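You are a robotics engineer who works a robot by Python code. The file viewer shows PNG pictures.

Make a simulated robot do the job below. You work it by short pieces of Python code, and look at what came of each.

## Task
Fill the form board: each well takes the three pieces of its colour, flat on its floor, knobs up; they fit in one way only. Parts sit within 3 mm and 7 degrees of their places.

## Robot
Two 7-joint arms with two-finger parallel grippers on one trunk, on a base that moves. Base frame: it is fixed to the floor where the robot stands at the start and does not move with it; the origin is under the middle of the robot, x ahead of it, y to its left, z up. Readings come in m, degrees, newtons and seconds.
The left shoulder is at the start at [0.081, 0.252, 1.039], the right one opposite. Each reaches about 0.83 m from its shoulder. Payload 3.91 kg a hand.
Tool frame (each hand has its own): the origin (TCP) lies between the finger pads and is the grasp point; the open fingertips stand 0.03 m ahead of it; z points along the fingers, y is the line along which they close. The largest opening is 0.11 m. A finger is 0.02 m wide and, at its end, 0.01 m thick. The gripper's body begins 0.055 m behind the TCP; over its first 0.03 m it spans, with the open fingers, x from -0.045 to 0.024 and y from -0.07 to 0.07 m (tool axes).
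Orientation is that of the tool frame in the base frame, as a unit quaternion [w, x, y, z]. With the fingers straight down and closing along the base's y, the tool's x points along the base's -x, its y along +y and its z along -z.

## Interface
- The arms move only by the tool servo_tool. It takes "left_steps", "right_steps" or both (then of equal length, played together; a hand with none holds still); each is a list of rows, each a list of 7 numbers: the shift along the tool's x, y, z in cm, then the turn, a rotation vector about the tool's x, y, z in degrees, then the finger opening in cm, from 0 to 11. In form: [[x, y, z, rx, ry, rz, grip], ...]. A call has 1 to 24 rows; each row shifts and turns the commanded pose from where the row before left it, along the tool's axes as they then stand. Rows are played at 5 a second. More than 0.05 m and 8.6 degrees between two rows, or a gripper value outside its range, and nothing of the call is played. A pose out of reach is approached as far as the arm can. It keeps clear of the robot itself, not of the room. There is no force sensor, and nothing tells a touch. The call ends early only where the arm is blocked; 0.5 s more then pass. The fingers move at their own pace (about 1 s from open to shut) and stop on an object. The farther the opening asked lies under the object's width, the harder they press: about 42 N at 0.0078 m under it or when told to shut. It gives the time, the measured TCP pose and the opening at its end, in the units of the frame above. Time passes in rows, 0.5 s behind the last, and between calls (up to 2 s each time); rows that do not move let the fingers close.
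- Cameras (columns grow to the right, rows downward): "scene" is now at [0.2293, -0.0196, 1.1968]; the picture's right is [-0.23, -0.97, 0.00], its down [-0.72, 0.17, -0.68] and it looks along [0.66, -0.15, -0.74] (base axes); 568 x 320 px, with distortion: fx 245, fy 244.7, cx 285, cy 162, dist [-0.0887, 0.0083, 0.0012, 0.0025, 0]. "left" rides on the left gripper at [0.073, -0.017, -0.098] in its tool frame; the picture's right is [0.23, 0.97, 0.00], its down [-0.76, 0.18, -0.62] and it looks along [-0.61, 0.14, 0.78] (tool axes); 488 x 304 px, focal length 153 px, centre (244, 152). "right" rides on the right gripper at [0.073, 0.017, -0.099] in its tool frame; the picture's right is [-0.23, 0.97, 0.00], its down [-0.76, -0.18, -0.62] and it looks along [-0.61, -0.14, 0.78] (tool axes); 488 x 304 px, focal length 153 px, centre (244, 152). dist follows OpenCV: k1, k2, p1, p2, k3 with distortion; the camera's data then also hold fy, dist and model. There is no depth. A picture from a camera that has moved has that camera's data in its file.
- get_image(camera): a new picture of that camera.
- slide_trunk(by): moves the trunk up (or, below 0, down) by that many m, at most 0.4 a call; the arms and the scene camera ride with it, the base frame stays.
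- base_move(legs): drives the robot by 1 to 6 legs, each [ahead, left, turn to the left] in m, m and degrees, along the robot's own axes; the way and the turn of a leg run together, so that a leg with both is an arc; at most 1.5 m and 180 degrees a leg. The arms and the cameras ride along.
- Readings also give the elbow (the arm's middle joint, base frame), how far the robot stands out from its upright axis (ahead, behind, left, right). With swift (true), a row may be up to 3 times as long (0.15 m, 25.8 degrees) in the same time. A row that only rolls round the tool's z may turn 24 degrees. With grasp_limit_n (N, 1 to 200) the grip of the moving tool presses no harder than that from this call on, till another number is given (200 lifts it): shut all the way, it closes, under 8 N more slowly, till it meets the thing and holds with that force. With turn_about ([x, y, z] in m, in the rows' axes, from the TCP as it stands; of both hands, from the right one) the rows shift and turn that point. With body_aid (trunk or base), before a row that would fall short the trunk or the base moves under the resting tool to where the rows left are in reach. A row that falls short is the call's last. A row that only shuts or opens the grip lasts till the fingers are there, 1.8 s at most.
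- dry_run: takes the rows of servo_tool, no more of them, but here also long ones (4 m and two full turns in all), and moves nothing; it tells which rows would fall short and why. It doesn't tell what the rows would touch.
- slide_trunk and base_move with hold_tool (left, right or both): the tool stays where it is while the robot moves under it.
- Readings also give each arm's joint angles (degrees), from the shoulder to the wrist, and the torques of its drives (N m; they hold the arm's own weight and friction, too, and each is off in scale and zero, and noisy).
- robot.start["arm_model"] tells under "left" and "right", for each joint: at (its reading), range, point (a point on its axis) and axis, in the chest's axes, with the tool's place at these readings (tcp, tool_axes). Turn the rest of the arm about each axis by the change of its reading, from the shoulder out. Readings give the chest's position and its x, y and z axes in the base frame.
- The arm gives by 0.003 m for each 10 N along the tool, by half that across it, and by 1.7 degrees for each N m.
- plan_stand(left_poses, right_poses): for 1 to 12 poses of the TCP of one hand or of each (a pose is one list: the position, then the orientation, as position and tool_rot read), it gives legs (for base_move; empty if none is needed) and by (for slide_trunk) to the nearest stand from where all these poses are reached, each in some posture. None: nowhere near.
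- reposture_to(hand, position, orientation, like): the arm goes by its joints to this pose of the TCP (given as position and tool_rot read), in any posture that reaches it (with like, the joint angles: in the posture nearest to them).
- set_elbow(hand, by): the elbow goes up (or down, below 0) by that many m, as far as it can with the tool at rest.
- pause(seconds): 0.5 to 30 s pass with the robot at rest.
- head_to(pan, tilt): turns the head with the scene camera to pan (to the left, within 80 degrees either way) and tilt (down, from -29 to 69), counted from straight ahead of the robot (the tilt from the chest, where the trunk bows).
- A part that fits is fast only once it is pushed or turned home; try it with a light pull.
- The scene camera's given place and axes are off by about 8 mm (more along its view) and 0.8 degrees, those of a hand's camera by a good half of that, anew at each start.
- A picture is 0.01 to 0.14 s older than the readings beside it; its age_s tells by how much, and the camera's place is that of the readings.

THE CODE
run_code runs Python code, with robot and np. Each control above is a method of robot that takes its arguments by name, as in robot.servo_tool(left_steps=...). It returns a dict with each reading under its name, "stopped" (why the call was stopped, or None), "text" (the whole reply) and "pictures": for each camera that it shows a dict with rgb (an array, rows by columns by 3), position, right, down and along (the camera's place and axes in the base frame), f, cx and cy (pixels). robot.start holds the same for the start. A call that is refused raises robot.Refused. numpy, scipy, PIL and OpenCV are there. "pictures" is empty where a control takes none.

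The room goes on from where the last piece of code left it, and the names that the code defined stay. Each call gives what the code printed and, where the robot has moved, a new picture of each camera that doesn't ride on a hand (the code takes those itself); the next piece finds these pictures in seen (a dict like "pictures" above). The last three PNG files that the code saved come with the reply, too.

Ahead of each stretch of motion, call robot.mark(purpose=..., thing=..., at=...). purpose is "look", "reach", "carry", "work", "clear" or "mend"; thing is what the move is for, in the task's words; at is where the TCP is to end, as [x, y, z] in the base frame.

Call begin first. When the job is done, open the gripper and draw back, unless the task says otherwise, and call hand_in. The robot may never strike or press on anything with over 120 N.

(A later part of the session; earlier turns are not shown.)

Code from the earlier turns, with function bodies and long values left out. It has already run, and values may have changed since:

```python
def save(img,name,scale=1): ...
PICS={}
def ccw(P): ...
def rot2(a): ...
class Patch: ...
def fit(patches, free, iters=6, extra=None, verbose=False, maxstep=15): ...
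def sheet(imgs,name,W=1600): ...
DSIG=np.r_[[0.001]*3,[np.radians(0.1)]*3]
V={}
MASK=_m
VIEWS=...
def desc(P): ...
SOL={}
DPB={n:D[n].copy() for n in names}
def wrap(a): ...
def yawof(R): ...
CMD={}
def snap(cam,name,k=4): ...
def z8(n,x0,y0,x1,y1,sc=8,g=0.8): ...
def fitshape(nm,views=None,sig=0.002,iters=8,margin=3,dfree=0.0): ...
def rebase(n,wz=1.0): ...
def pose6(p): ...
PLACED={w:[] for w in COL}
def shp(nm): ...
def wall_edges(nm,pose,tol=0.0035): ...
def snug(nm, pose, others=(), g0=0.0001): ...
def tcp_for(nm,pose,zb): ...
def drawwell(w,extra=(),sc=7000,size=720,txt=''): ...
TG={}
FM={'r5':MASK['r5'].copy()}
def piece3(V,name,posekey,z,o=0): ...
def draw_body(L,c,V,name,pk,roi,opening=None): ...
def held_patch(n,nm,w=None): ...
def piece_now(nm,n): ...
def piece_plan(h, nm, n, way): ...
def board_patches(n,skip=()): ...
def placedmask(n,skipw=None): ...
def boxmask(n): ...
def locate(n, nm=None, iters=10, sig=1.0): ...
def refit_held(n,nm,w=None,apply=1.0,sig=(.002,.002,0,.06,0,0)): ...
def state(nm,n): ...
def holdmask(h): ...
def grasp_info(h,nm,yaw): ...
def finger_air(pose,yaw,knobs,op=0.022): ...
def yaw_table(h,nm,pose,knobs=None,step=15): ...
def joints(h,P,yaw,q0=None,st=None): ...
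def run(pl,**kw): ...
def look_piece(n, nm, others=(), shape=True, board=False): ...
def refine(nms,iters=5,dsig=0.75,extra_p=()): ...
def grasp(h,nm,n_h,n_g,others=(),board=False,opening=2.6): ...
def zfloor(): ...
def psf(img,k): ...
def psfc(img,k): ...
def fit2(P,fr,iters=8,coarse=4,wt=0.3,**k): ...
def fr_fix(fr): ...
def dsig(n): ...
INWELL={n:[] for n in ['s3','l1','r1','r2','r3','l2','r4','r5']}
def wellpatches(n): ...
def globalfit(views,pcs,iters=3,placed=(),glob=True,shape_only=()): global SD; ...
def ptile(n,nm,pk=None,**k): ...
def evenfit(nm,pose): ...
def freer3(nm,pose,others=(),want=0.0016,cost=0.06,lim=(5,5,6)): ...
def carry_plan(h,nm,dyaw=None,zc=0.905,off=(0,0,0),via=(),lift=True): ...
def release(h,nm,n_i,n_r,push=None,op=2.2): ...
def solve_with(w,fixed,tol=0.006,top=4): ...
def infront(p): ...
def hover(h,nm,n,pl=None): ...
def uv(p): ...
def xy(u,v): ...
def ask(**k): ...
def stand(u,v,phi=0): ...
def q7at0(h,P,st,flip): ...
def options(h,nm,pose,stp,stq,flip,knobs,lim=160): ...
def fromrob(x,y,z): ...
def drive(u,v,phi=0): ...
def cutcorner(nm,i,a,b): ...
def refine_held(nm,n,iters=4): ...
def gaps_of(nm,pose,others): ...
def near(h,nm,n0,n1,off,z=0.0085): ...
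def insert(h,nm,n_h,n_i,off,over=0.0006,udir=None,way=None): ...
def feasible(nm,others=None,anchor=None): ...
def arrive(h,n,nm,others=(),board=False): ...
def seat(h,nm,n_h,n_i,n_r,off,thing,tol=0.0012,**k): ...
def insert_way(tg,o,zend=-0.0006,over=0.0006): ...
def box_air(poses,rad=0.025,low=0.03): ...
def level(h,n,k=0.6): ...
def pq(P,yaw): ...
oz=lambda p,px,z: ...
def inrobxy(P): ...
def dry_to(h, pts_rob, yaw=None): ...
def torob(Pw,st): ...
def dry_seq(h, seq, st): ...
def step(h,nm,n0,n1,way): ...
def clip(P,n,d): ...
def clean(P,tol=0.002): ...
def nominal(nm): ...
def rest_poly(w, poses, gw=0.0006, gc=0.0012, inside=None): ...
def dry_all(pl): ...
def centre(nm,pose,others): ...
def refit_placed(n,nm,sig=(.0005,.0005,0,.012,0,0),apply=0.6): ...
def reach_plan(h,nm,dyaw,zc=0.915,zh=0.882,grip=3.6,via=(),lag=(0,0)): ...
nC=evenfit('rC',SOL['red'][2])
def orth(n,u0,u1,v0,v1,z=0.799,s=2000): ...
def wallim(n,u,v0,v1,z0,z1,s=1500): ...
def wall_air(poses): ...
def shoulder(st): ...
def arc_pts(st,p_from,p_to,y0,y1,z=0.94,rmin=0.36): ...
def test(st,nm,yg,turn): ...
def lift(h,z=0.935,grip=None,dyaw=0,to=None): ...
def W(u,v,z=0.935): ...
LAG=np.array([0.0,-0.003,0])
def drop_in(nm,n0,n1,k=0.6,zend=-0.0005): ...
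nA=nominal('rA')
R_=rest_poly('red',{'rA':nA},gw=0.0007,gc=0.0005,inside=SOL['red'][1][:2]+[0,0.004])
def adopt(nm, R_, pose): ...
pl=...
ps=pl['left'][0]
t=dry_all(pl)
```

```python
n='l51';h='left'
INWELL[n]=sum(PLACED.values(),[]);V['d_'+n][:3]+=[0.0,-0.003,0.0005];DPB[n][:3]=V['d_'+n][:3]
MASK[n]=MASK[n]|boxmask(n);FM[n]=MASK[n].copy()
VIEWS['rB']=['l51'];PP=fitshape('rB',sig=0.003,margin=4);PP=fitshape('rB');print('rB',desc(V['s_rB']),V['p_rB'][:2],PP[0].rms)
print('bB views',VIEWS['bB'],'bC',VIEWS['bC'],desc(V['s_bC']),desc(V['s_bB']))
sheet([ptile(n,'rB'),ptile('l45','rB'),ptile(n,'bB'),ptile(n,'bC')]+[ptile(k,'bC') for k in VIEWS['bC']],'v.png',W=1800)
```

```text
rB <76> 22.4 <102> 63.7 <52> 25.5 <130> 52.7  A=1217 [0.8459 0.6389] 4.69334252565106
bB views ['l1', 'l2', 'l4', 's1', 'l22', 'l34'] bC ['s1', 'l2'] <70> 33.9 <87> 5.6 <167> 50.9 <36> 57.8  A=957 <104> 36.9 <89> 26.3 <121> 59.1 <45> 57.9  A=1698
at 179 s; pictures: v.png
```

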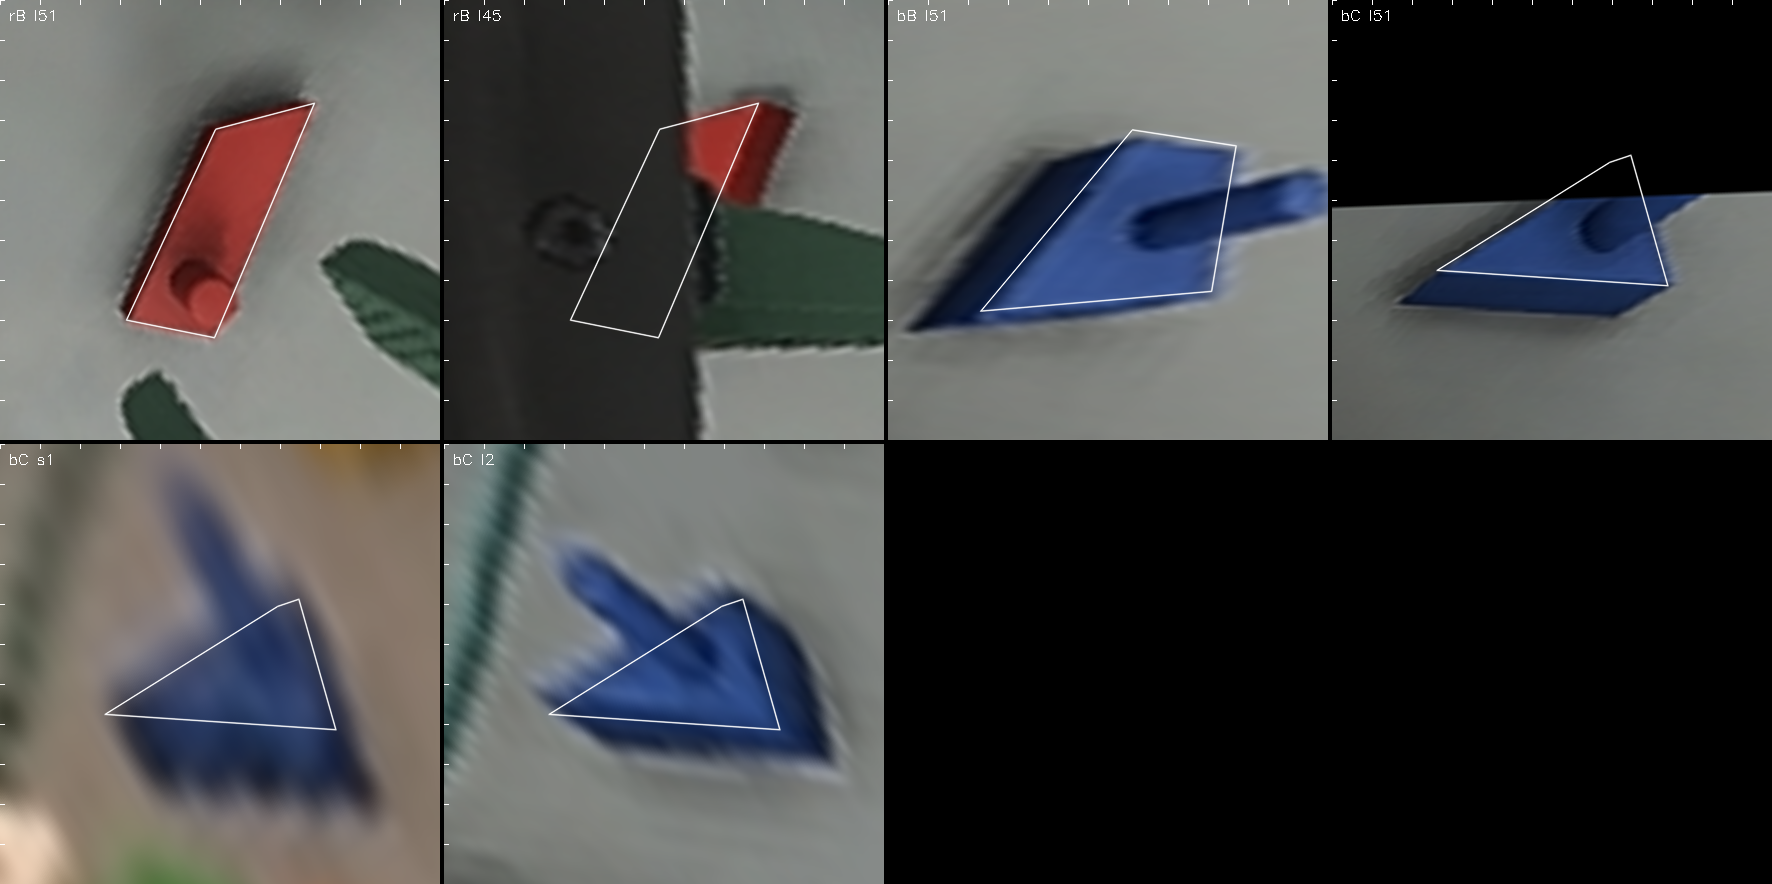

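```python
VIEWS['bB']=['l1','l2','l4','l34','l51'];VIEWS['rB']=['l51','l45']
d45=V['d_l45'].copy()
P=[Patch('l51','piece',items=[('bB','p_bB')]),Patch('l51','piece',items=[('rB','p_rB')]),Patch('l45','piece',items=[('rB','p_rB')])]
fit(P,{'d_l51':(DPB['l51'],DSIG),'p_rB':(None,[.003,.003,0,0,0,0]),'s_rB':(None,0.001)},iters=8,maxstep=10)
print([(p.n,round(float(p.rms),1)) for p in P],pose6(V['d_l51']),desc(V['s_rB']),V['p_rB'][:2])
VIEWS['rB']=['l51']
im=grasp('left','rB','l51','l52',others=['bB'])
refine_held('rB','l52')
sheet([im,z8('l52',180,60,320,170,5)],'v.png',W=1700);save(PICS['l52']['rgb'],'b.png',3)
```

```text
[('l51', 6.4), ('l51', 4.7), ('l45', 6.4)] [ 1.01 -4.05  0.84 -0.01  0.09  0.16] <76> 22.6 <102> 63.7 <52> 25.8 <129> 52.7  A=1231 [0.8468 0.6377]
rebase left [ 0.67 -3.61 -0.51] rot [ 0.04  0.21 -0.12]
left at [0.8455 0.6434 0.8432] err mm [-1.3  5.7  1.4] deg [-0.03  0.11  0.2 ] w 0.0113 q [122. 119. -92.  47. -87.  88.  -5.]
at grip: tcp-cmd [1.01 0.25 0.21] seen [('piece', 4.7)]
held [  0.     0.    -0.21 145.84   0.     0.  ] -> [  0.05  -0.22  -0.21 145.51   0.     0.  ] sd [0.05 0.05 0.   0.09 0.   0.  ] rms 3.8
held [  0.05  -0.22  -0.21 145.51   0.     0.  ] -> [  0.05  -0.22  -0.21 145.5    0.     0.  ] sd [0.05 0.05 0.   0.08 0.   0.  ] rms 3.8
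rB <76> 22.5 <102> 63.8 <52> 25.6 <130> 52.7  A=1221 [  0.08  -0.18  -0.21 145.36   0.     0.  ]
at 182 s; pictures: scene, v.png, b.png
```

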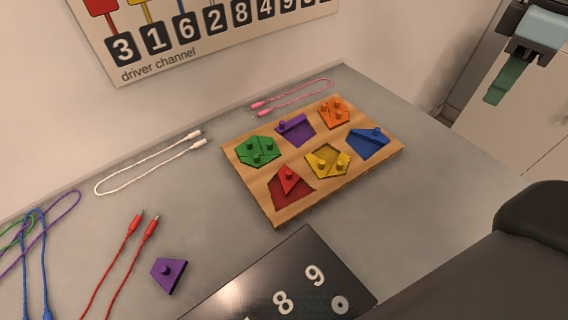

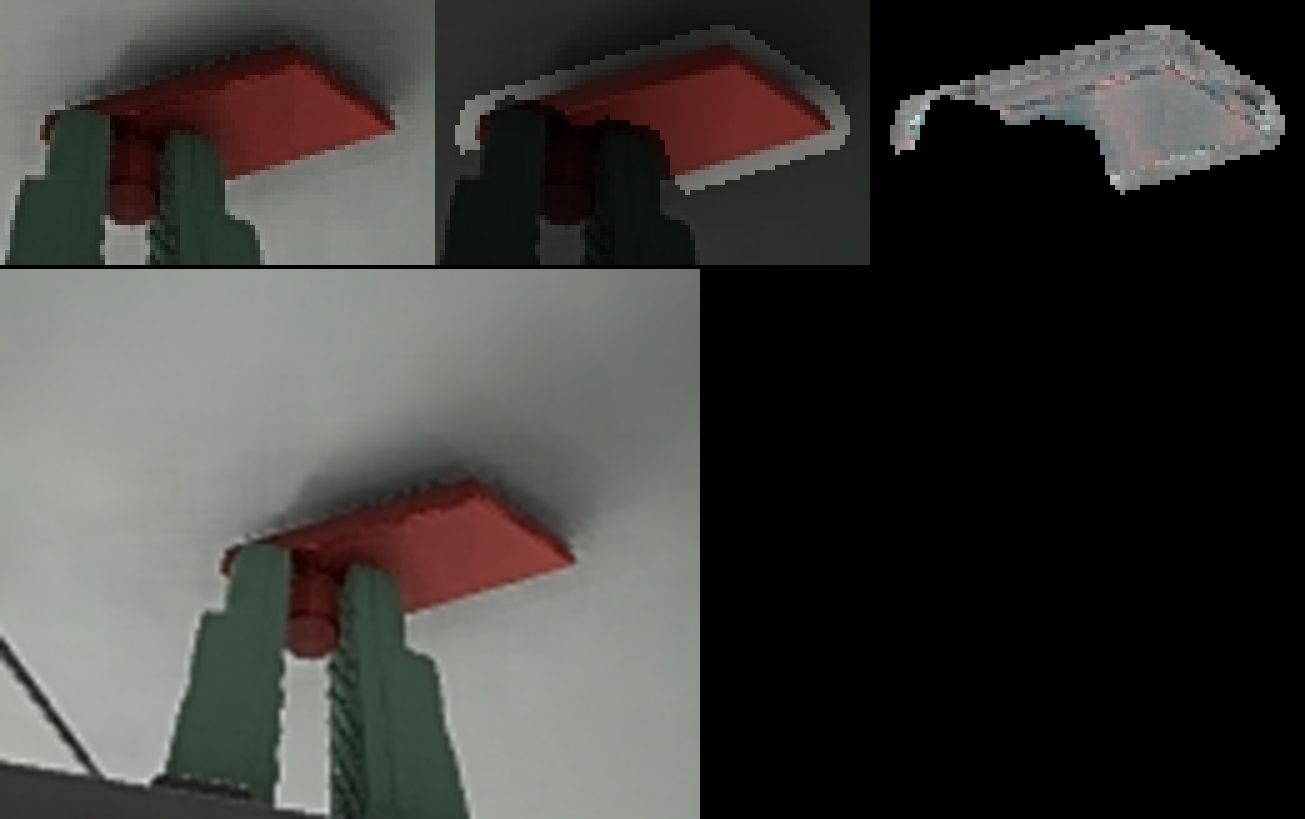

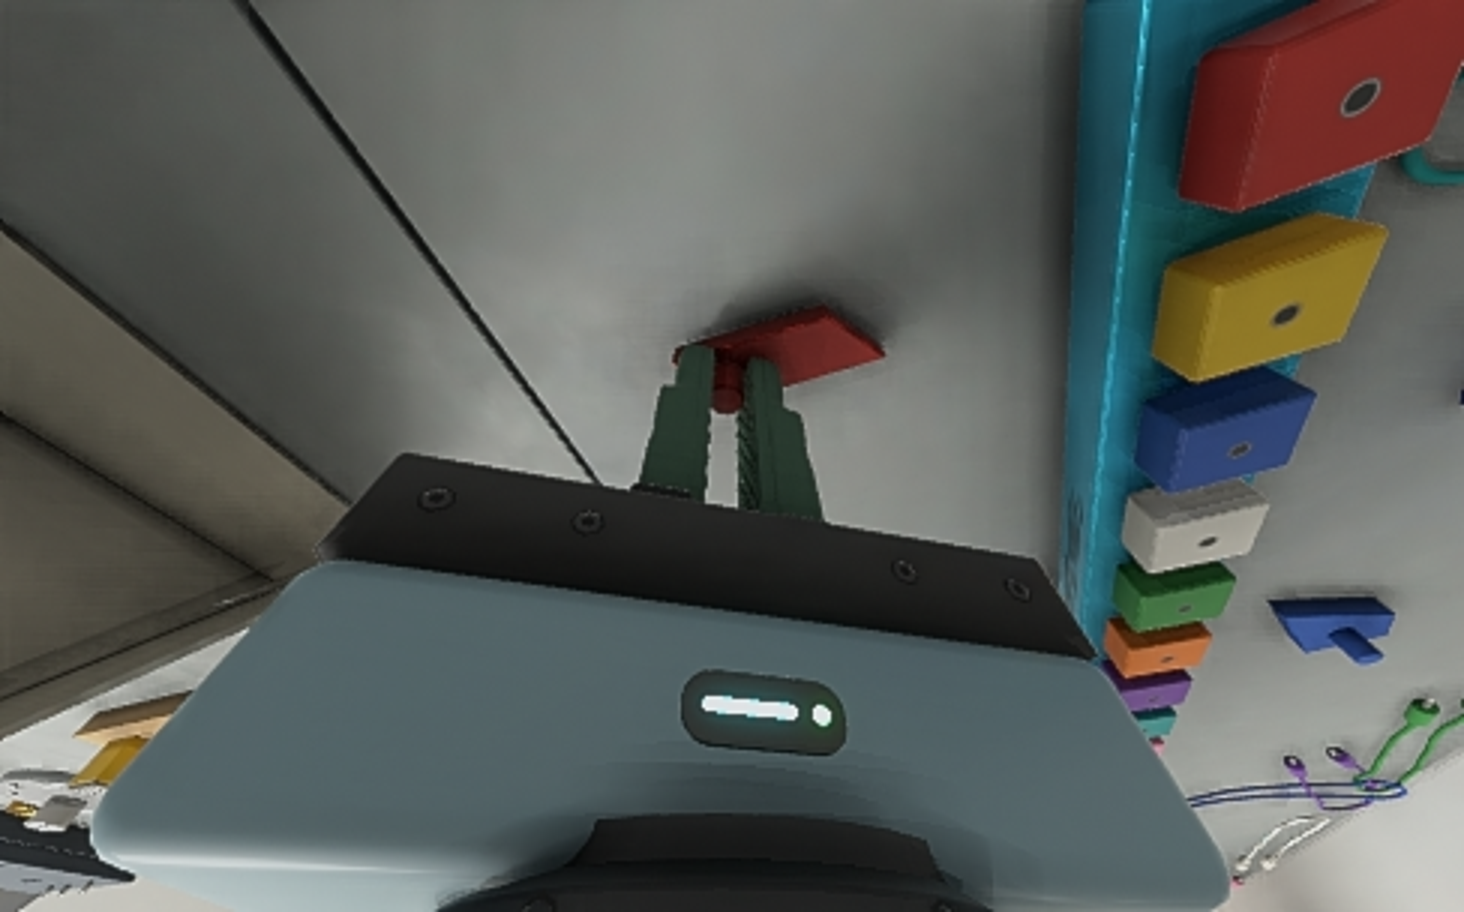

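```python
nom=evenfit('rB',SOL['red'][1]);nom=evenfit('rB',nom);sn=snug('rB',nom,['rA'])
print('snug-nom',((sn-nom)*[1e3,1e3,57.3]).round(2),'gaps nom',(np.sort(gaps_of('rB',nom,['rA']))[:8]*1e3).round(2),'gaps snug',(np.sort(gaps_of('rB',sn,['rA']))[:8]*1e3).round(2))
TG['rB']=sn;off=freer3('rB',sn,['rA'])
a=drawwell('red',[('rB',sn,(255,0,0)),('rB',sn+off,(255,150,0)),('rC',nC,(0,150,0))]);sheet([a],'a.png')
rebase('l52',wz=0.7);level('left','l52')
HOV=0.028
pl={'left':carry_plan('left','rB',off=off+LAG,zc=0.935,via=[W(0.76,0.58,0.94),W(0.83,0.26,0.935),W(0.79,0.0,0.935)])}
ps=pl['left'][0];print(len(ps),wall_air(ps),box_air(ps,rad=0.03,low=0.043),yawof(ps[-1][1]),finger_air(sn,yawof(ps[-1][1]),[V['p_w'+o][:2] for o in sum(PLACED.values(),[])]))
t=dry_all(pl);print(t)
if t.startswith('every') and np.linalg.norm((sn-nom)[:2])<0.0018:
    robot.mark(purpose="carry",thing="red piece",at=[float(TG['rB'][0]),float(TG['rB'][1]),0.853])
    P=hover('left','rB','l53',pl)
```

```text
rB g=0.94 [(22, 0.99, 0.9), (26, 0.85, 1.03), (53, 0.96, 0.93)]
rB g=0.94 [(22, 0.99, 0.9), (26, 0.85, 1.03), (53, 0.96, 0.93)]
snug-nom [0.72 0.89 0.03] gaps nom [0.81 0.96 1.15 1.2  1.23 1.26 1.29 1.33] gaps snug [0.1  0.1  0.46 0.66 1.41 1.49 1.97 2.09]
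rB entry offset [-0.71 -0.69] 0.1 air along the way [1.04, 0.67, 0.38, 0.1]
rebase left [1.01 0.25 0.21] rot [0.07 0.17 0.28]
32 (0.09, 0.052) 0.047 -162.63840925353085 0.018608412692112226
every row is in reach
24 rows
left at [ 0.7827 -0.1996  0.9372] err mm [-3.9  4.6  2.2] deg [-0.05  0.21 -0.18] w 0.0112 q [127.  35. -78. 119. -80. 101. 139.]
8 rows
left at [ 0.6343 -0.3869  0.882 ] err mm [-5.1  5.9 -0. ] deg [-0.17  0.32  0.24] w 0.0112 q [125.  -5. -85.  92. -88.  94. 148.]
l53 d [-0.41  2.35  0.39  0.14  0.14 -0.12] sd [0.08 0.05 0.08 0.02 0.02 0.01] rms ['g5.9', 'p7.2', 'o8.4', 'r6.0', 'y9.6', 'b5.4']
held [  0.08  -0.18  -0.21 145.36   0.     0.  ] -> [ -0.32  -0.08  -0.21 145.14   0.     0.  ] sd [0.08 0.09 0.   0.18 0.   0.  ] rms 4.9
rB from target mm [-4.25  1.45] deg 0.14 above floor 28.50 tilt [0.41 0.01] gaps [-3.   -2.97  0.44  0.47  1.79] tcp-cmd [-3.24  5.14  0.5 ]
at 189 s; pictures: scene, a.png, v.png, b.png
```

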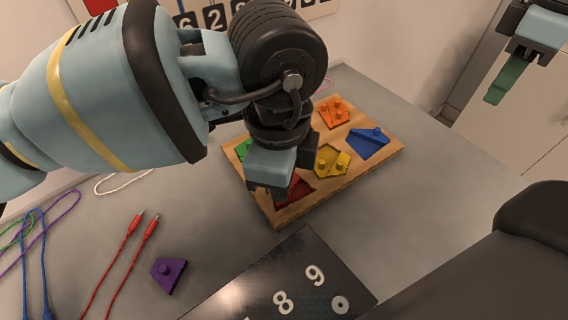

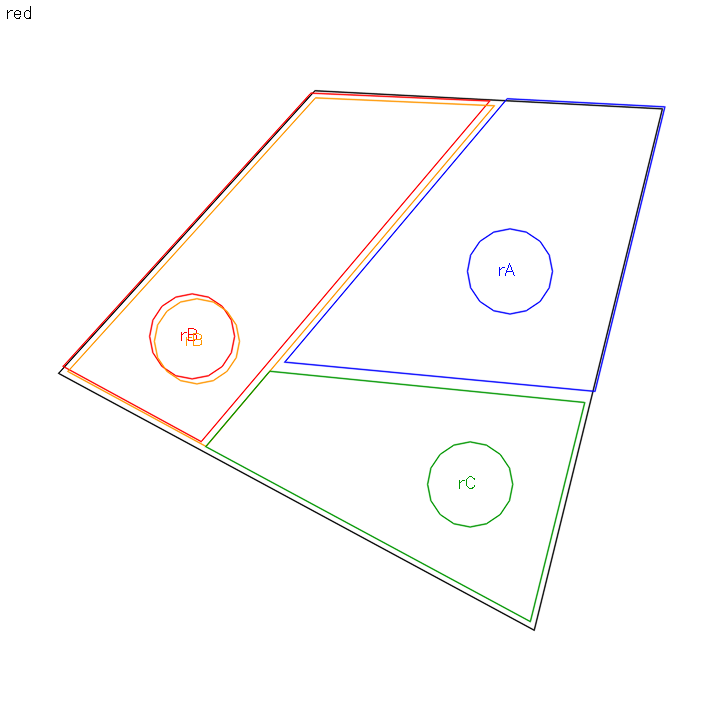

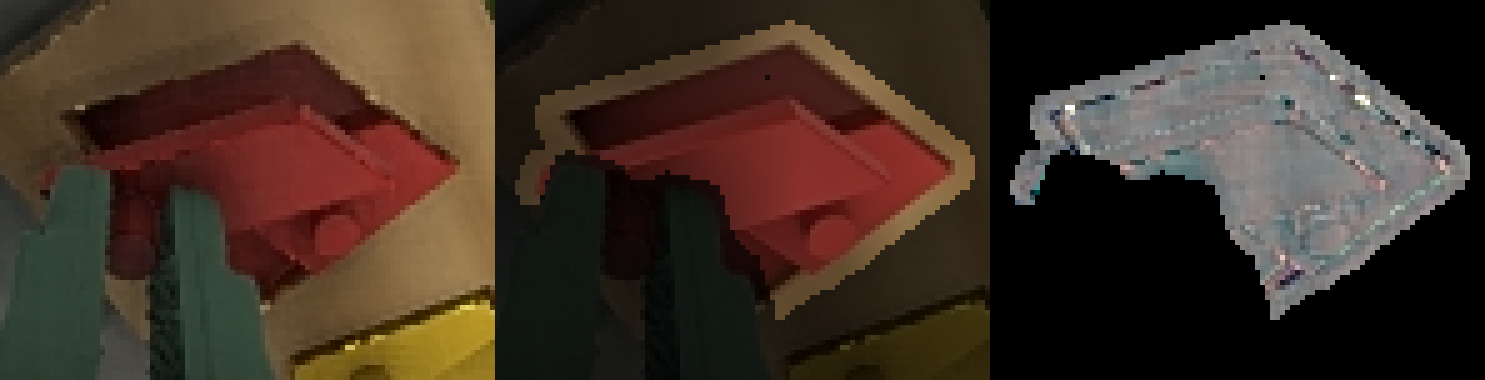

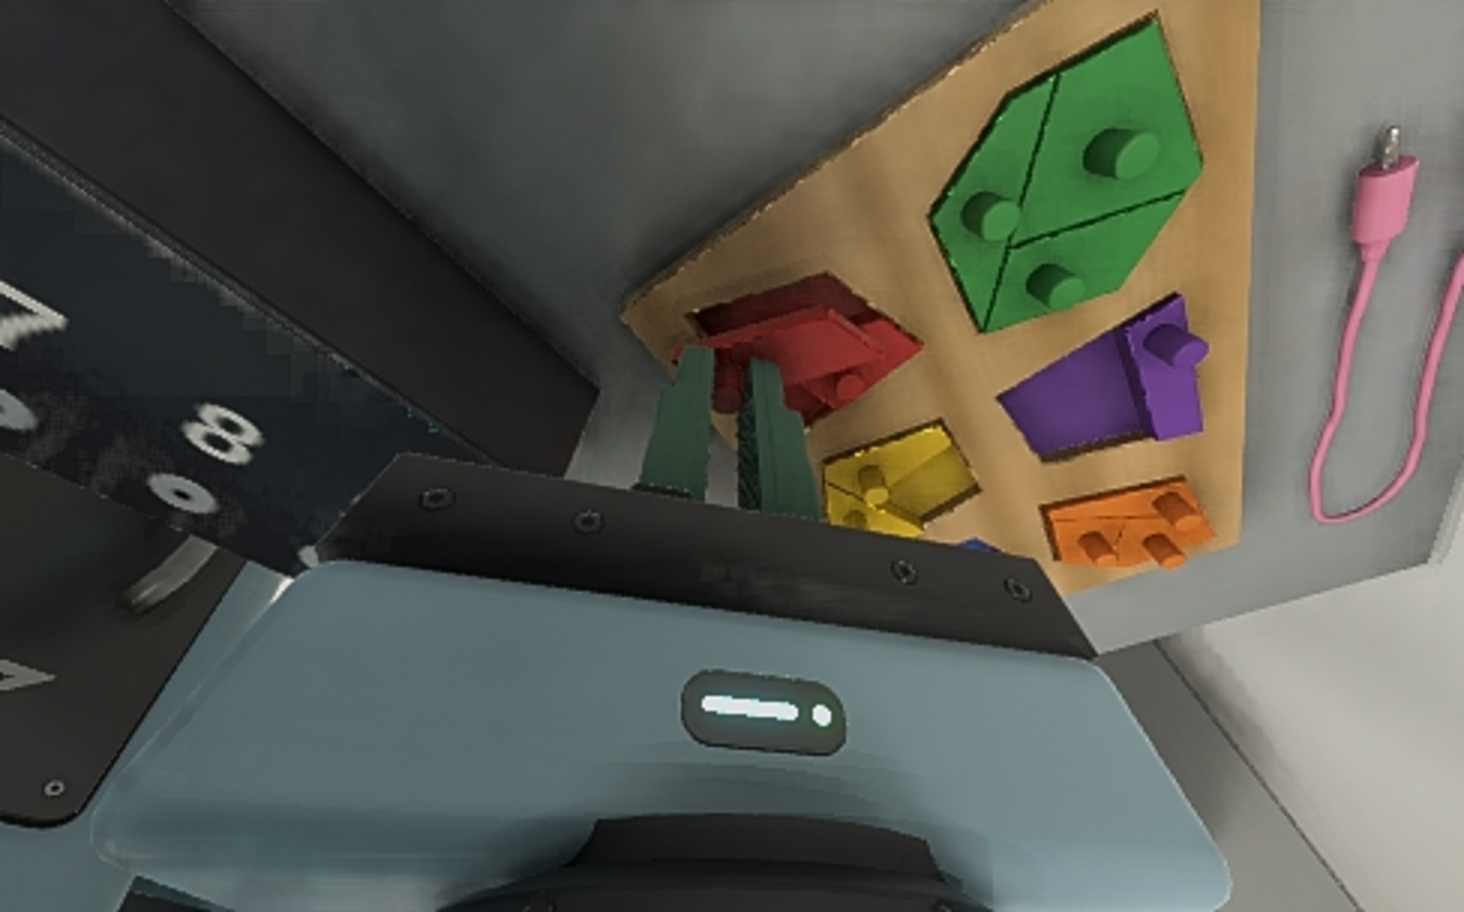

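```python
t=TG['rB']+off;step('left','rB','l53','l54',[(t,0.022),(t,0.016),(t,0.0122)])
```

```text
left at [ 0.64   -0.3894  0.8678] err mm [-3.   5.5  2.1] deg [-0.16  0.32 -0.26] w 0.0112 q [124.  -5. -87.  91. -90.  93. 147.]
l54 d [ 0.56 -1.03  1.22  0.05  0.03 -0.1 ] sd [0.07 0.05 0.07 0.01 0.02 0.01] rms ['g6.2', 'p7.7', 'o9.3', 'r6.5', 'y8.3', 'b5.8']
held [  0.08  -0.18  -0.21 145.36   0.     0.  ] -> [ -0.25  -0.01  -0.21 145.23   0.     0.  ] sd [0.09 0.09 0.   0.19 0.   0.  ] rms 5.7
rB from target mm [-0.27 -1.55] deg -0.4 above floor 13.42 tilt [0.41 0.07] gaps [0.25 0.81 0.93 0.95 1.32] tcp-cmd [-2.8   4.33  1.72]
at 190 s; pictures: scene, v.png
```

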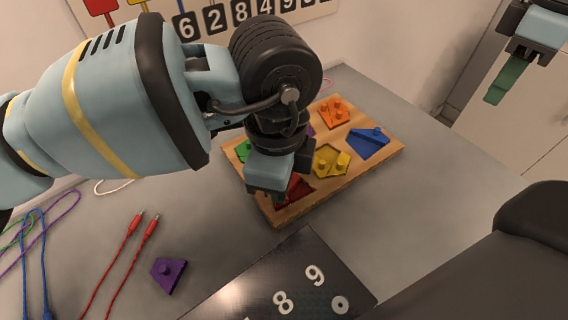

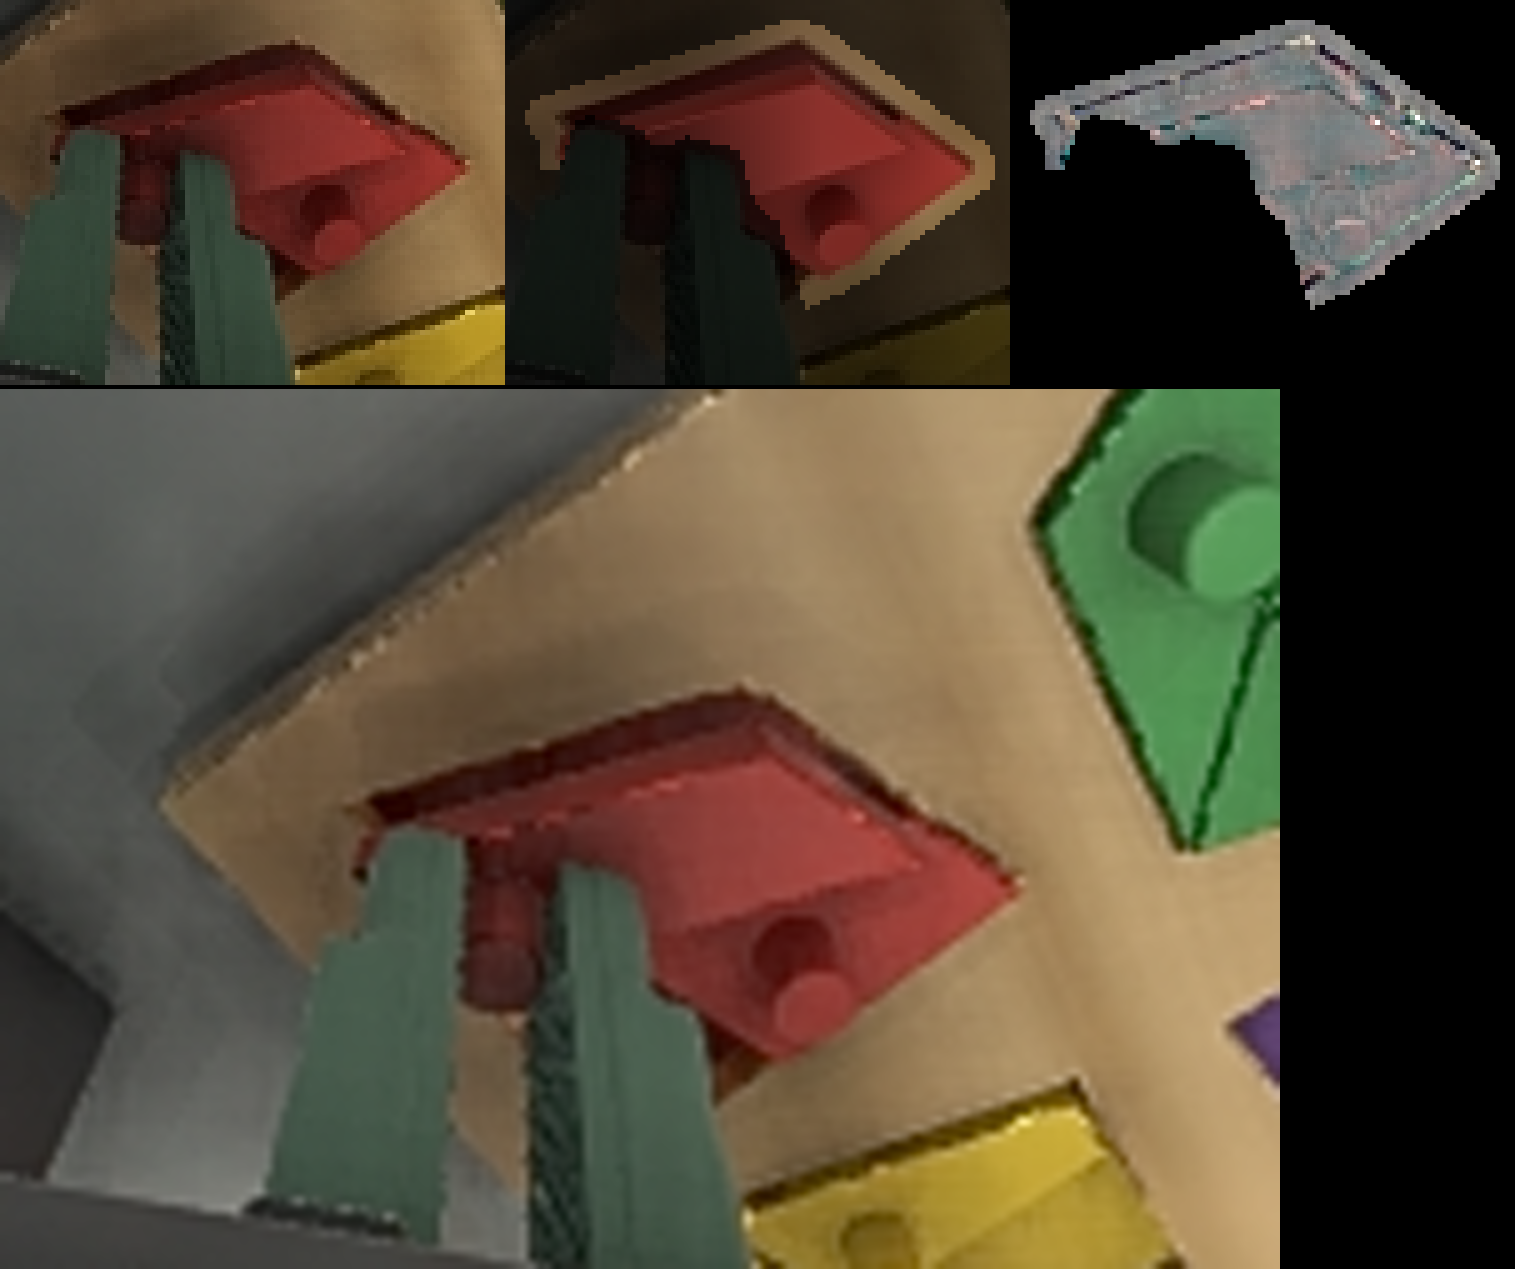

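```python
t=TG['rB'];way=[(t+off,0.0120),(t+off,0.0095)]+[w for w in insert_way(t,off,over=0.0005) if w[1]<0.009]
print([( ((w[0]-t)*[1e3,1e3,57.3]).round(2),w[1]) for w in way])
ok=seat('left','rB','l54','l55','l56',off,'red piece',way=way)
```

```text
[(array([-0.71, -0.69,  0.06]), 0.012), (array([-0.71, -0.69,  0.06]), 0.0095), (array([-0.71, -0.69,  0.06]), 0.0062), (array([-0.71, -0.69,  0.06]), 0.003), (array([-0.32, -0.31,  0.03]), 0.0018), (array([0.36, 0.35, 0.  ]), 0.001), (array([0.36, 0.35, 0.  ]), -0.0006)]
left at [ 0.6382 -0.3878  0.8547] err mm [-5.4  5.2  3. ] deg [-0.26  0.19 -0.07] w 0.0112 q [122.  -5. -88.  92. -91.  92. 147.]
l55 d [ 0.16 -0.79  0.76  0.16  0.14 -0.15] sd [0.07 0.04 0.06 0.01 0.02 0.01] rms ['g5.8', 'p7.9', 'o9.4', 'r6.0', 'y10.9', 'b5.7']
held [  0.08  -0.18  -0.21 145.36   0.     0.  ] -> [  0.31  -0.07  -0.21 145.49   0.     0.  ] sd [0.08 0.09 0.   0.15 0.   0.  ] rms 6.9
rB from target mm [ 0.14 -0.01] deg 0.06 above floor 0.22 tilt [0.43 0.12] gaps [-0.03  0.03  0.28  0.5   1.55] tcp-cmd [-3.01  4.01  2.54]
left at [ 0.6383 -0.388   0.8545] err mm [-5.3  5.   2.8] deg [-0.26  0.19 -0.07] w 0.0215 q [122.  -5. -88.  92. -91.  92. 147.]
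l56 d [ 0.17 -0.63 -0.49  0.16  0.06 -0.11] sd [0.06 0.04 0.06 0.01 0.02 0.01] rms ['g5.8', 'p8.2', 'o9.5', 'r5.8', 'y9.4', 'b5.9']
let go: moved [-0.03  0.05  0.   -0.06  0.    0.  ] from target [0.11 0.04] 0.0 gaps [-0.   -0.    0.36  0.55  1.49  1.57] tcp moved [-0.02 -0.21 -0.53]
at 192 s; pictures: scene, v.png
```

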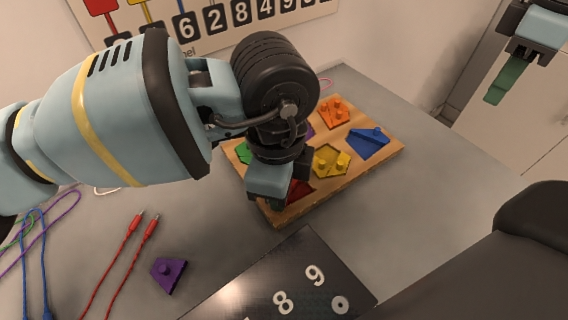

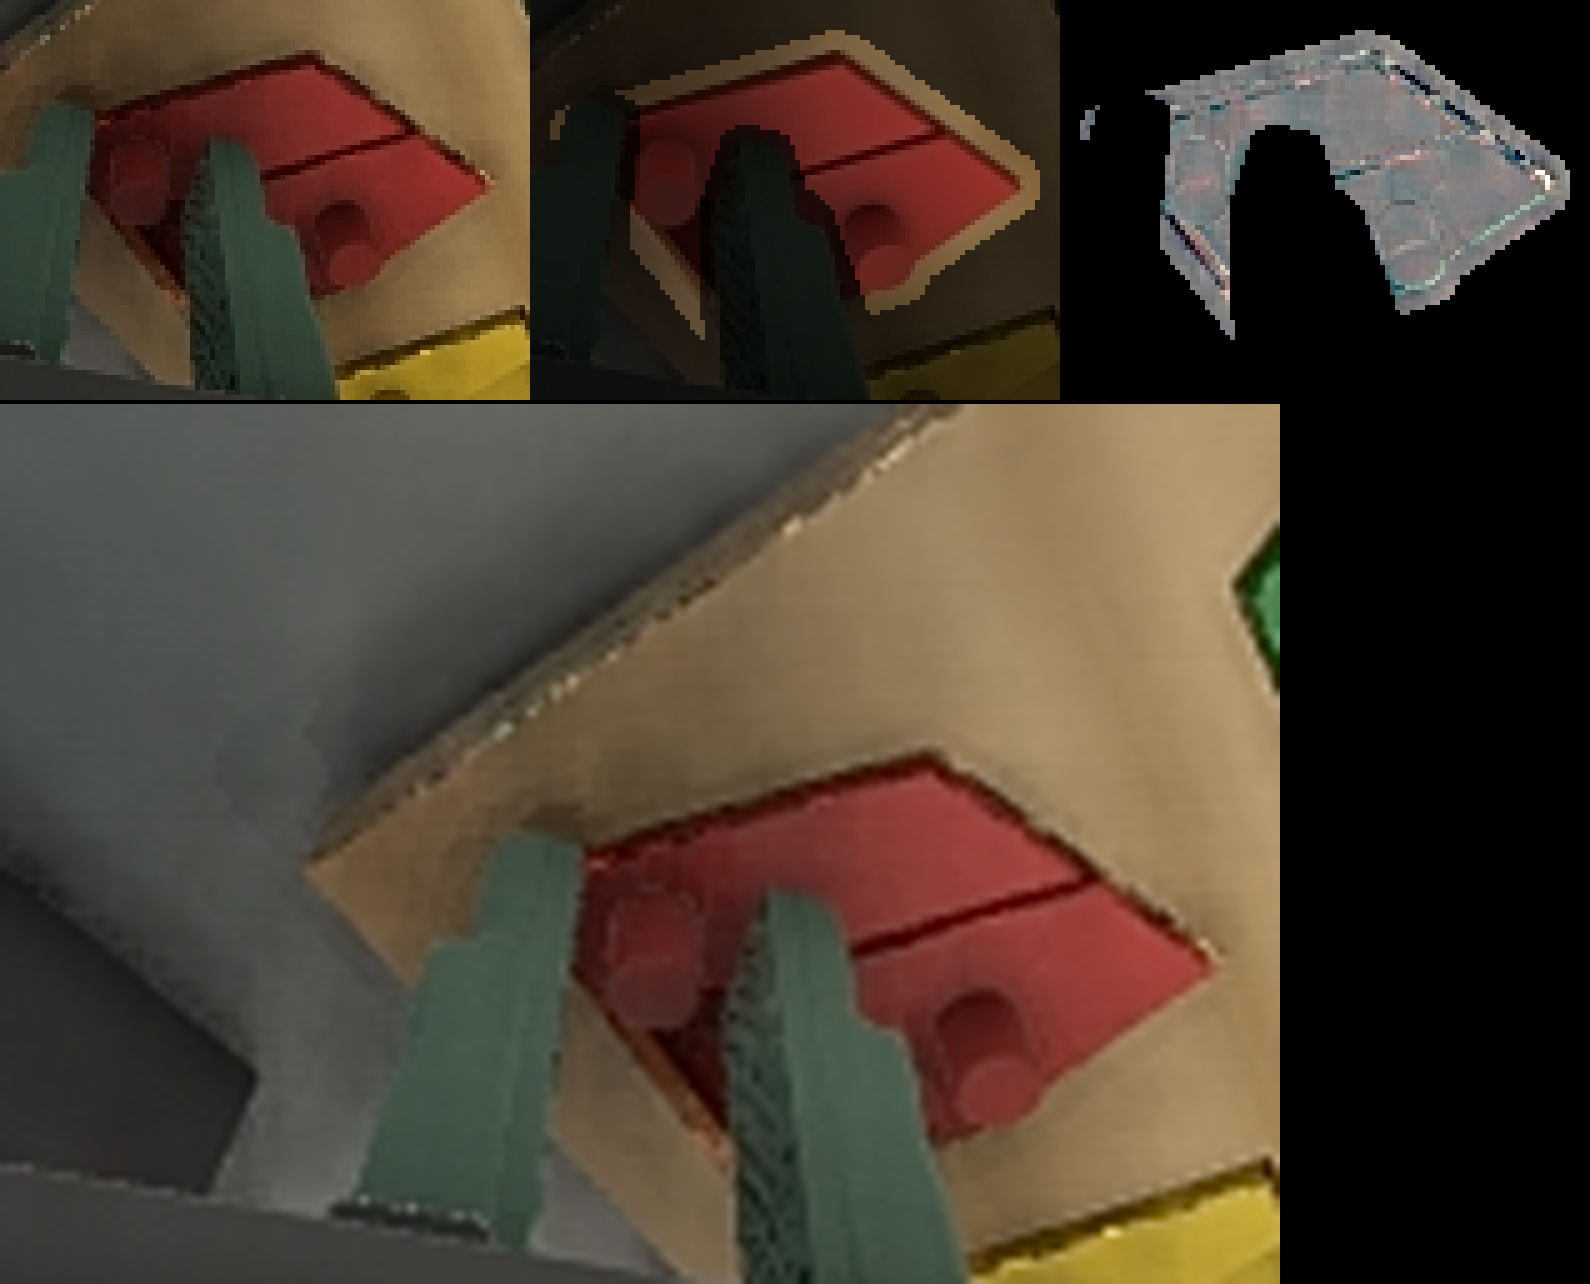

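```python
rebase('l56',wz=0.7);level('left','l56')
y0=yawof(CMD['left'][1])%360
pl={'left':reach_plan('left','rC',dyaw=3-y0,zc=0.925,via=[W(0.79,0.02),W(0.84,0.32),W(0.875,0.58,0.93)],lag=(0.0,0.003))}
ps=pl['left'][0];print(len(ps),wall_air(ps),box_air(ps))
for P_,R_ in ps: print(uv(P_).round(3),round(P_[2],3),round(yawof(R_),1),wall_air([(P_,R_)])[0],end=' | ')
t=dry_all(pl);print(t)
```

```text
rebase left [-3.03  3.8   2.02] rot [-0.14  0.31 -0.27]
27 (0.033, 0.314) 0.049
[ 0.74  -0.122] 0.871 -162.6 0.174 | [ 0.74  -0.122] 0.901 -165.4 0.172 | [ 0.749 -0.097] 0.925 -172.1 0.16 | [ 0.762 -0.059] 0.929 -179.7 0.145 | [ 0.776 -0.021] 0.932 172.2 0.132 | [0.788 0.015] 0.934 164.1 0.122 | [0.795 0.051] 0.935 156.0 0.116 | [0.801 0.086] 0.935 147.9 0.107 | [0.807 0.119] 0.935 139.7 0.1 | [0.812 0.152] 0.935 131.6 0.096 | [0.817 0.185] 0.935 123.5 0.093 | [0.823 0.217] 0.935 115.4 0.093 | [0.828 0.248] 0.935 107.2 0.095 | [0.833 0.28 ] 0.935 99.1 0.098 | [0.838 0.311] 0.935 91.0 0.095 | [0.843 0.343] 0.935 82.9 0.091 | [0.847 0.375] 0.934 74.7 0.088 | [0.852 0.408] 0.933 66.6 0.085 | [0.856 0.441] 0.933 58.5 0.078 | [0.861 0.475] 0.932 50.4 0.073 | [0.866 0.511] 0.931 42.2 0.069 | [0.871 0.547] 0.931 34.1 0.066 | [0.879 0.585] 0.93 26.0 0.061 | [0.897 0.621] 0.928 18.0 0.048 | [0.914 0.655] 0.922 10.9 0.036 | [0.922 0.67 ] 0.9 5.9 0.033 | [0.922 0.67 ] 0.882 3.0 0.033 | every row is in reach
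at 192 s; pictures: scene
```

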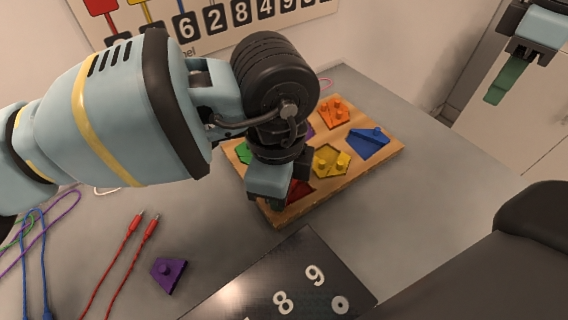

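```python
robot.mark(purpose="reach",thing="red piece",at=[float(V['p_rC'][0]),float(V['p_rC'][1]),0.842])
run(pl)
snap('left','l57');save(PICS['l57']['rgb'],'b.png',3);sheet([ptile('l57',o) for o in ('rC','bB','bC','yC')],'v.png',W=1800)
```

```text
24 rows
left at [1.0574 0.2446 0.9291] err mm [-6.1  2.6  1.4] deg [-0.1  -0.12  0.18] w 0.0357 q [ 111.   90.  -64.   84.  -91.  103. -134.]
3 rows
left at [1.1012 0.2815 0.8833] err mm [-4.   3.9  1.3] deg [-0.34 -0.12  0.09] w 0.0357 q [ 107.   85.  -65.   69.  -94.   97. -160.]
at 199 s; pictures: scene, b.png, v.png
```

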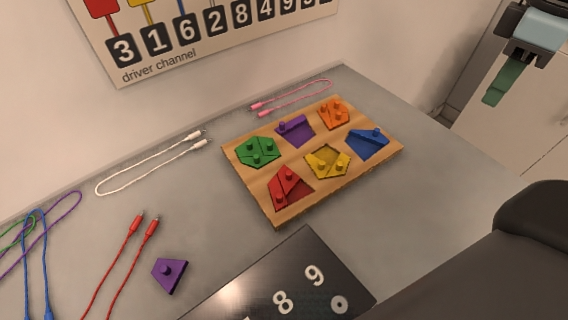

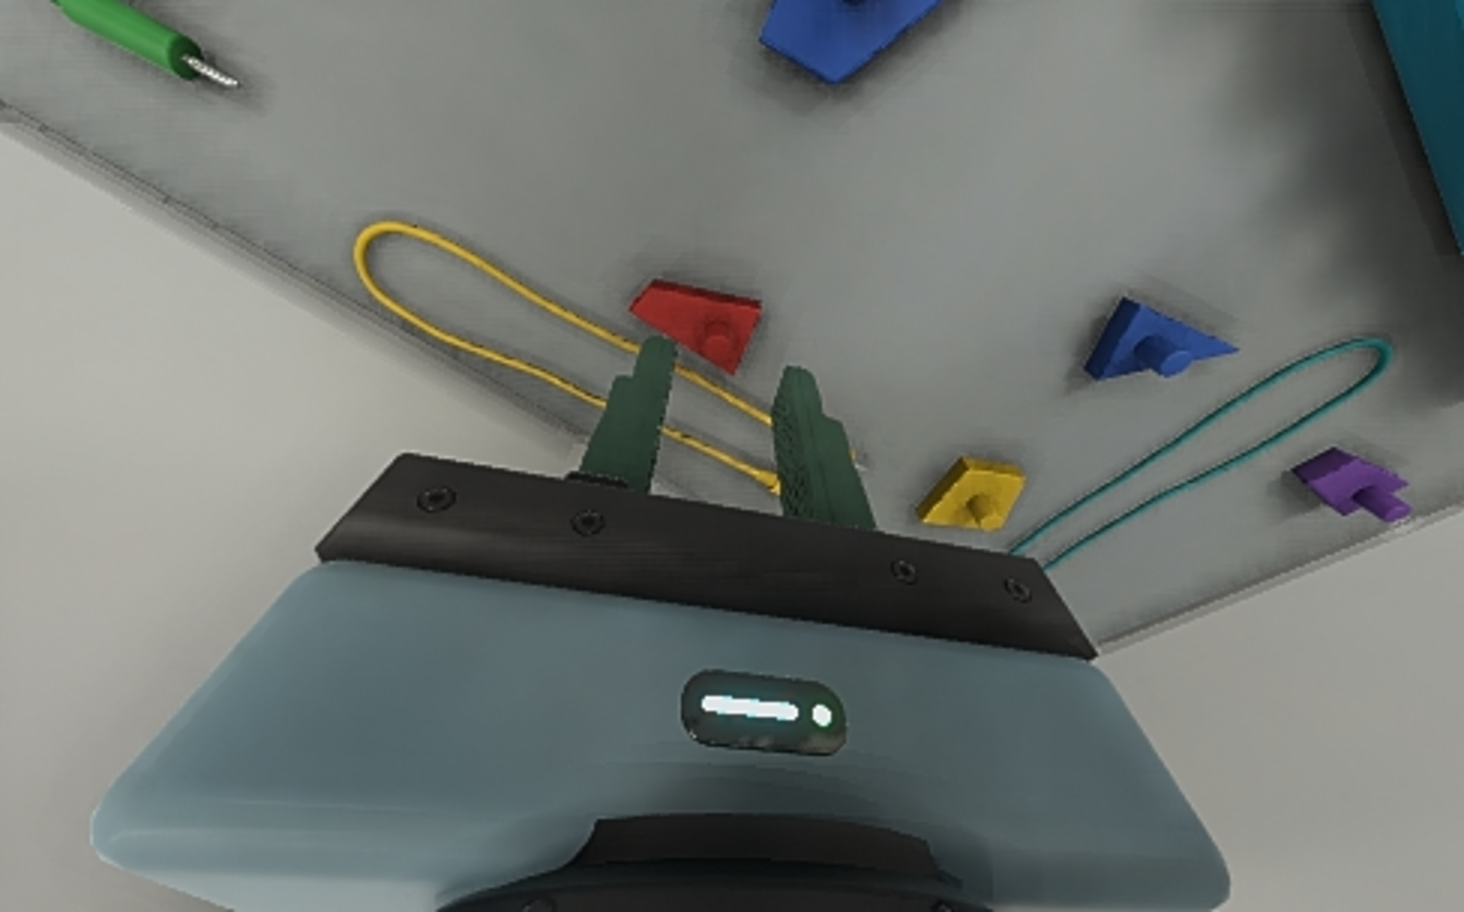

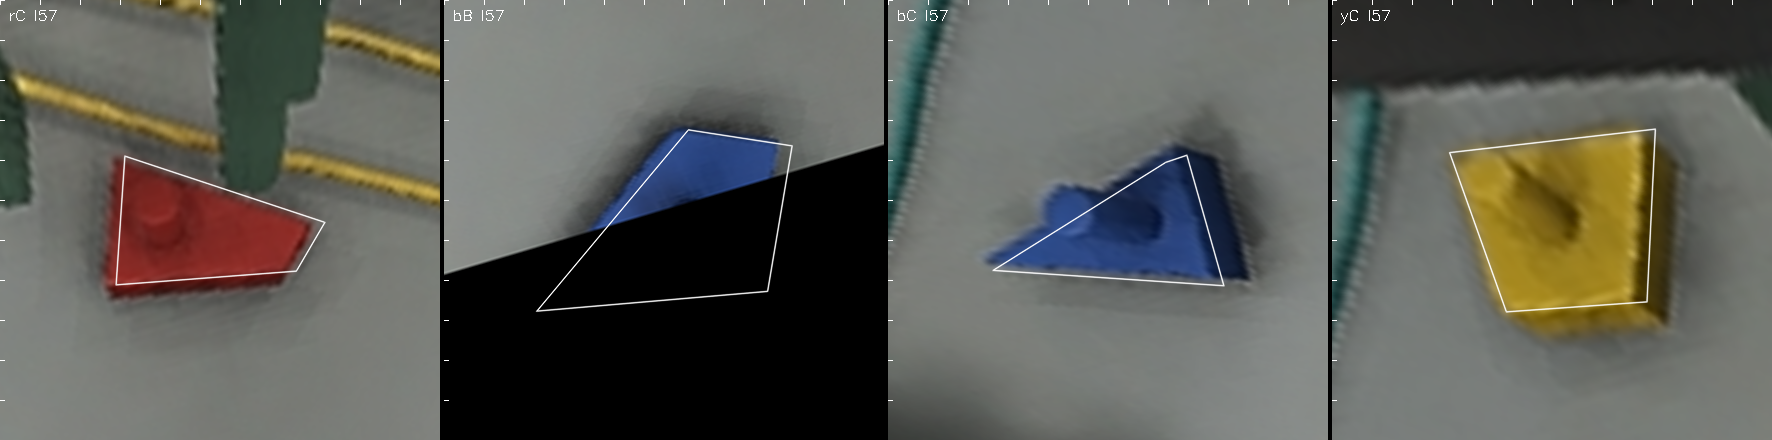

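```python
n='l57';h='left'
INWELL[n]=sum(PLACED.values(),[]);V['d_'+n][:3]+=[0.0005,-0.0033,0.0];DPB[n][:3]=V['d_'+n][:3]
P=look_piece(n,'rC',['bB','yC'])
S=shp('bC');print(S)
V['s_bC']=np.delete(S,2,0).ravel();V['p_bC'][:2]+=[0.002,0]
VIEWS['bC']=['l57','l51'];PP=fitshape('bC',sig=0.003,margin=4);PP=fitshape('bC');print('bC',desc(V['s_bC']),[p.rms for p in PP])
VIEWS['pC']=['l45','l57'];PP=fitshape('pC',sig=0.003);print('pC',desc(V['s_pC']),[p.rms for p in PP])
VIEWS['rC']=['l34','l35','l57'];VIEWS['yC']=['l34','l35','l57'];VIEWS['bB']=['l1','l2','l4','l34','l51','l57']
def refine2(nms,free,iters=5,dsig=0.75):
    P=[Patch(n,'piece',items=[(o,'p_'+o)]) for o in nms for n in VIEWS[o]];fr={}
    for o in nms: fr['s_'+o]=(None,0.002);fr['p_'+o]=(None,[.002,.002,0,0,0,0])
    for n in free: fr['d_'+n]=(DPB[n],DSIG*dsig)
    fit(P,fr,iters=iters,maxstep=10)
    for o in nms: print(o,desc(V['s_'+o]),V['p_'+o][:2])
    print([(p.n,p.items[0][0],round(float(p.rms),1)) for p in P if p.ok]);return P
P=refine2(['rC','bB','yC','bC','pC'],['l57','l51'])
print(pose6(V['d_l57']))
sheet([p.view(5) for p in P if p.n=='l57' or p.items[0][0] in('bC','pC')],'v.png',W=1800)
```

```text
l57 d [-0.61 -0.05  1.13  0.05  0.02  0.08] rms [4.0, 3.5, 6.4]
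[[-0.0143 -0.0187]
 [ 0.0184 -0.0094]
 [ 0.0166 -0.0041]
 [-0.0104  0.039 ]]
bC <70> 35.7 <74> 56.6 <36> 57.9  A=972 [6.554944911673745, 4.801092451092913]
pC <104> 20.0 <88> 47.9 <85> 29.4 <83> 45.6  A=1144 [3.856712290934547, 13.369525014244346]
rC <81> 44.8 <125> 13.9 <78> 51.9 <76> 31.9  A=1058 [1.1036 0.2731]
bB <105> 36.9 <87> 26.1 <123> 58.4 <45> 57.3  A=1665 [0.9928 0.283 ]
yC <103> 33.8 <99> 42.6 <79> 49.6 <79> 41.4  A=1720 [1.1569 0.4362]
bC <71> 34.0 <75> 56.9 <34> 58.2  A=932 [1.0575 0.4499]
pC <104> 20.1 <88> 47.5 <86> 29.5 <82> 45.8  A=1146 [1.0906 0.6319]
[('l34', 'rC', 3.8), ('l35', 'rC', 4.2), ('l57', 'rC', 4.0), ('l1', 'bB', 4.2), ('l2', 'bB', 5.5), ('l4', 'bB', 4.3), ('l34', 'bB', 5.4), ('l51', 'bB', 6.0), ('l57', 'bB', 3.7), ('l34', 'yC', 7.1), ('l35', 'yC', 9.3), ('l57', 'yC', 5.4), ('l57', 'bC', 4.0), ('l51', 'bC', 2.9), ('l45', 'pC', 3.9), ('l57', 'pC', 7.8)]
[-0.46 -2.93 -0.26 -0.02  0.15  0.23]
at 199 s; pictures: v.png
```

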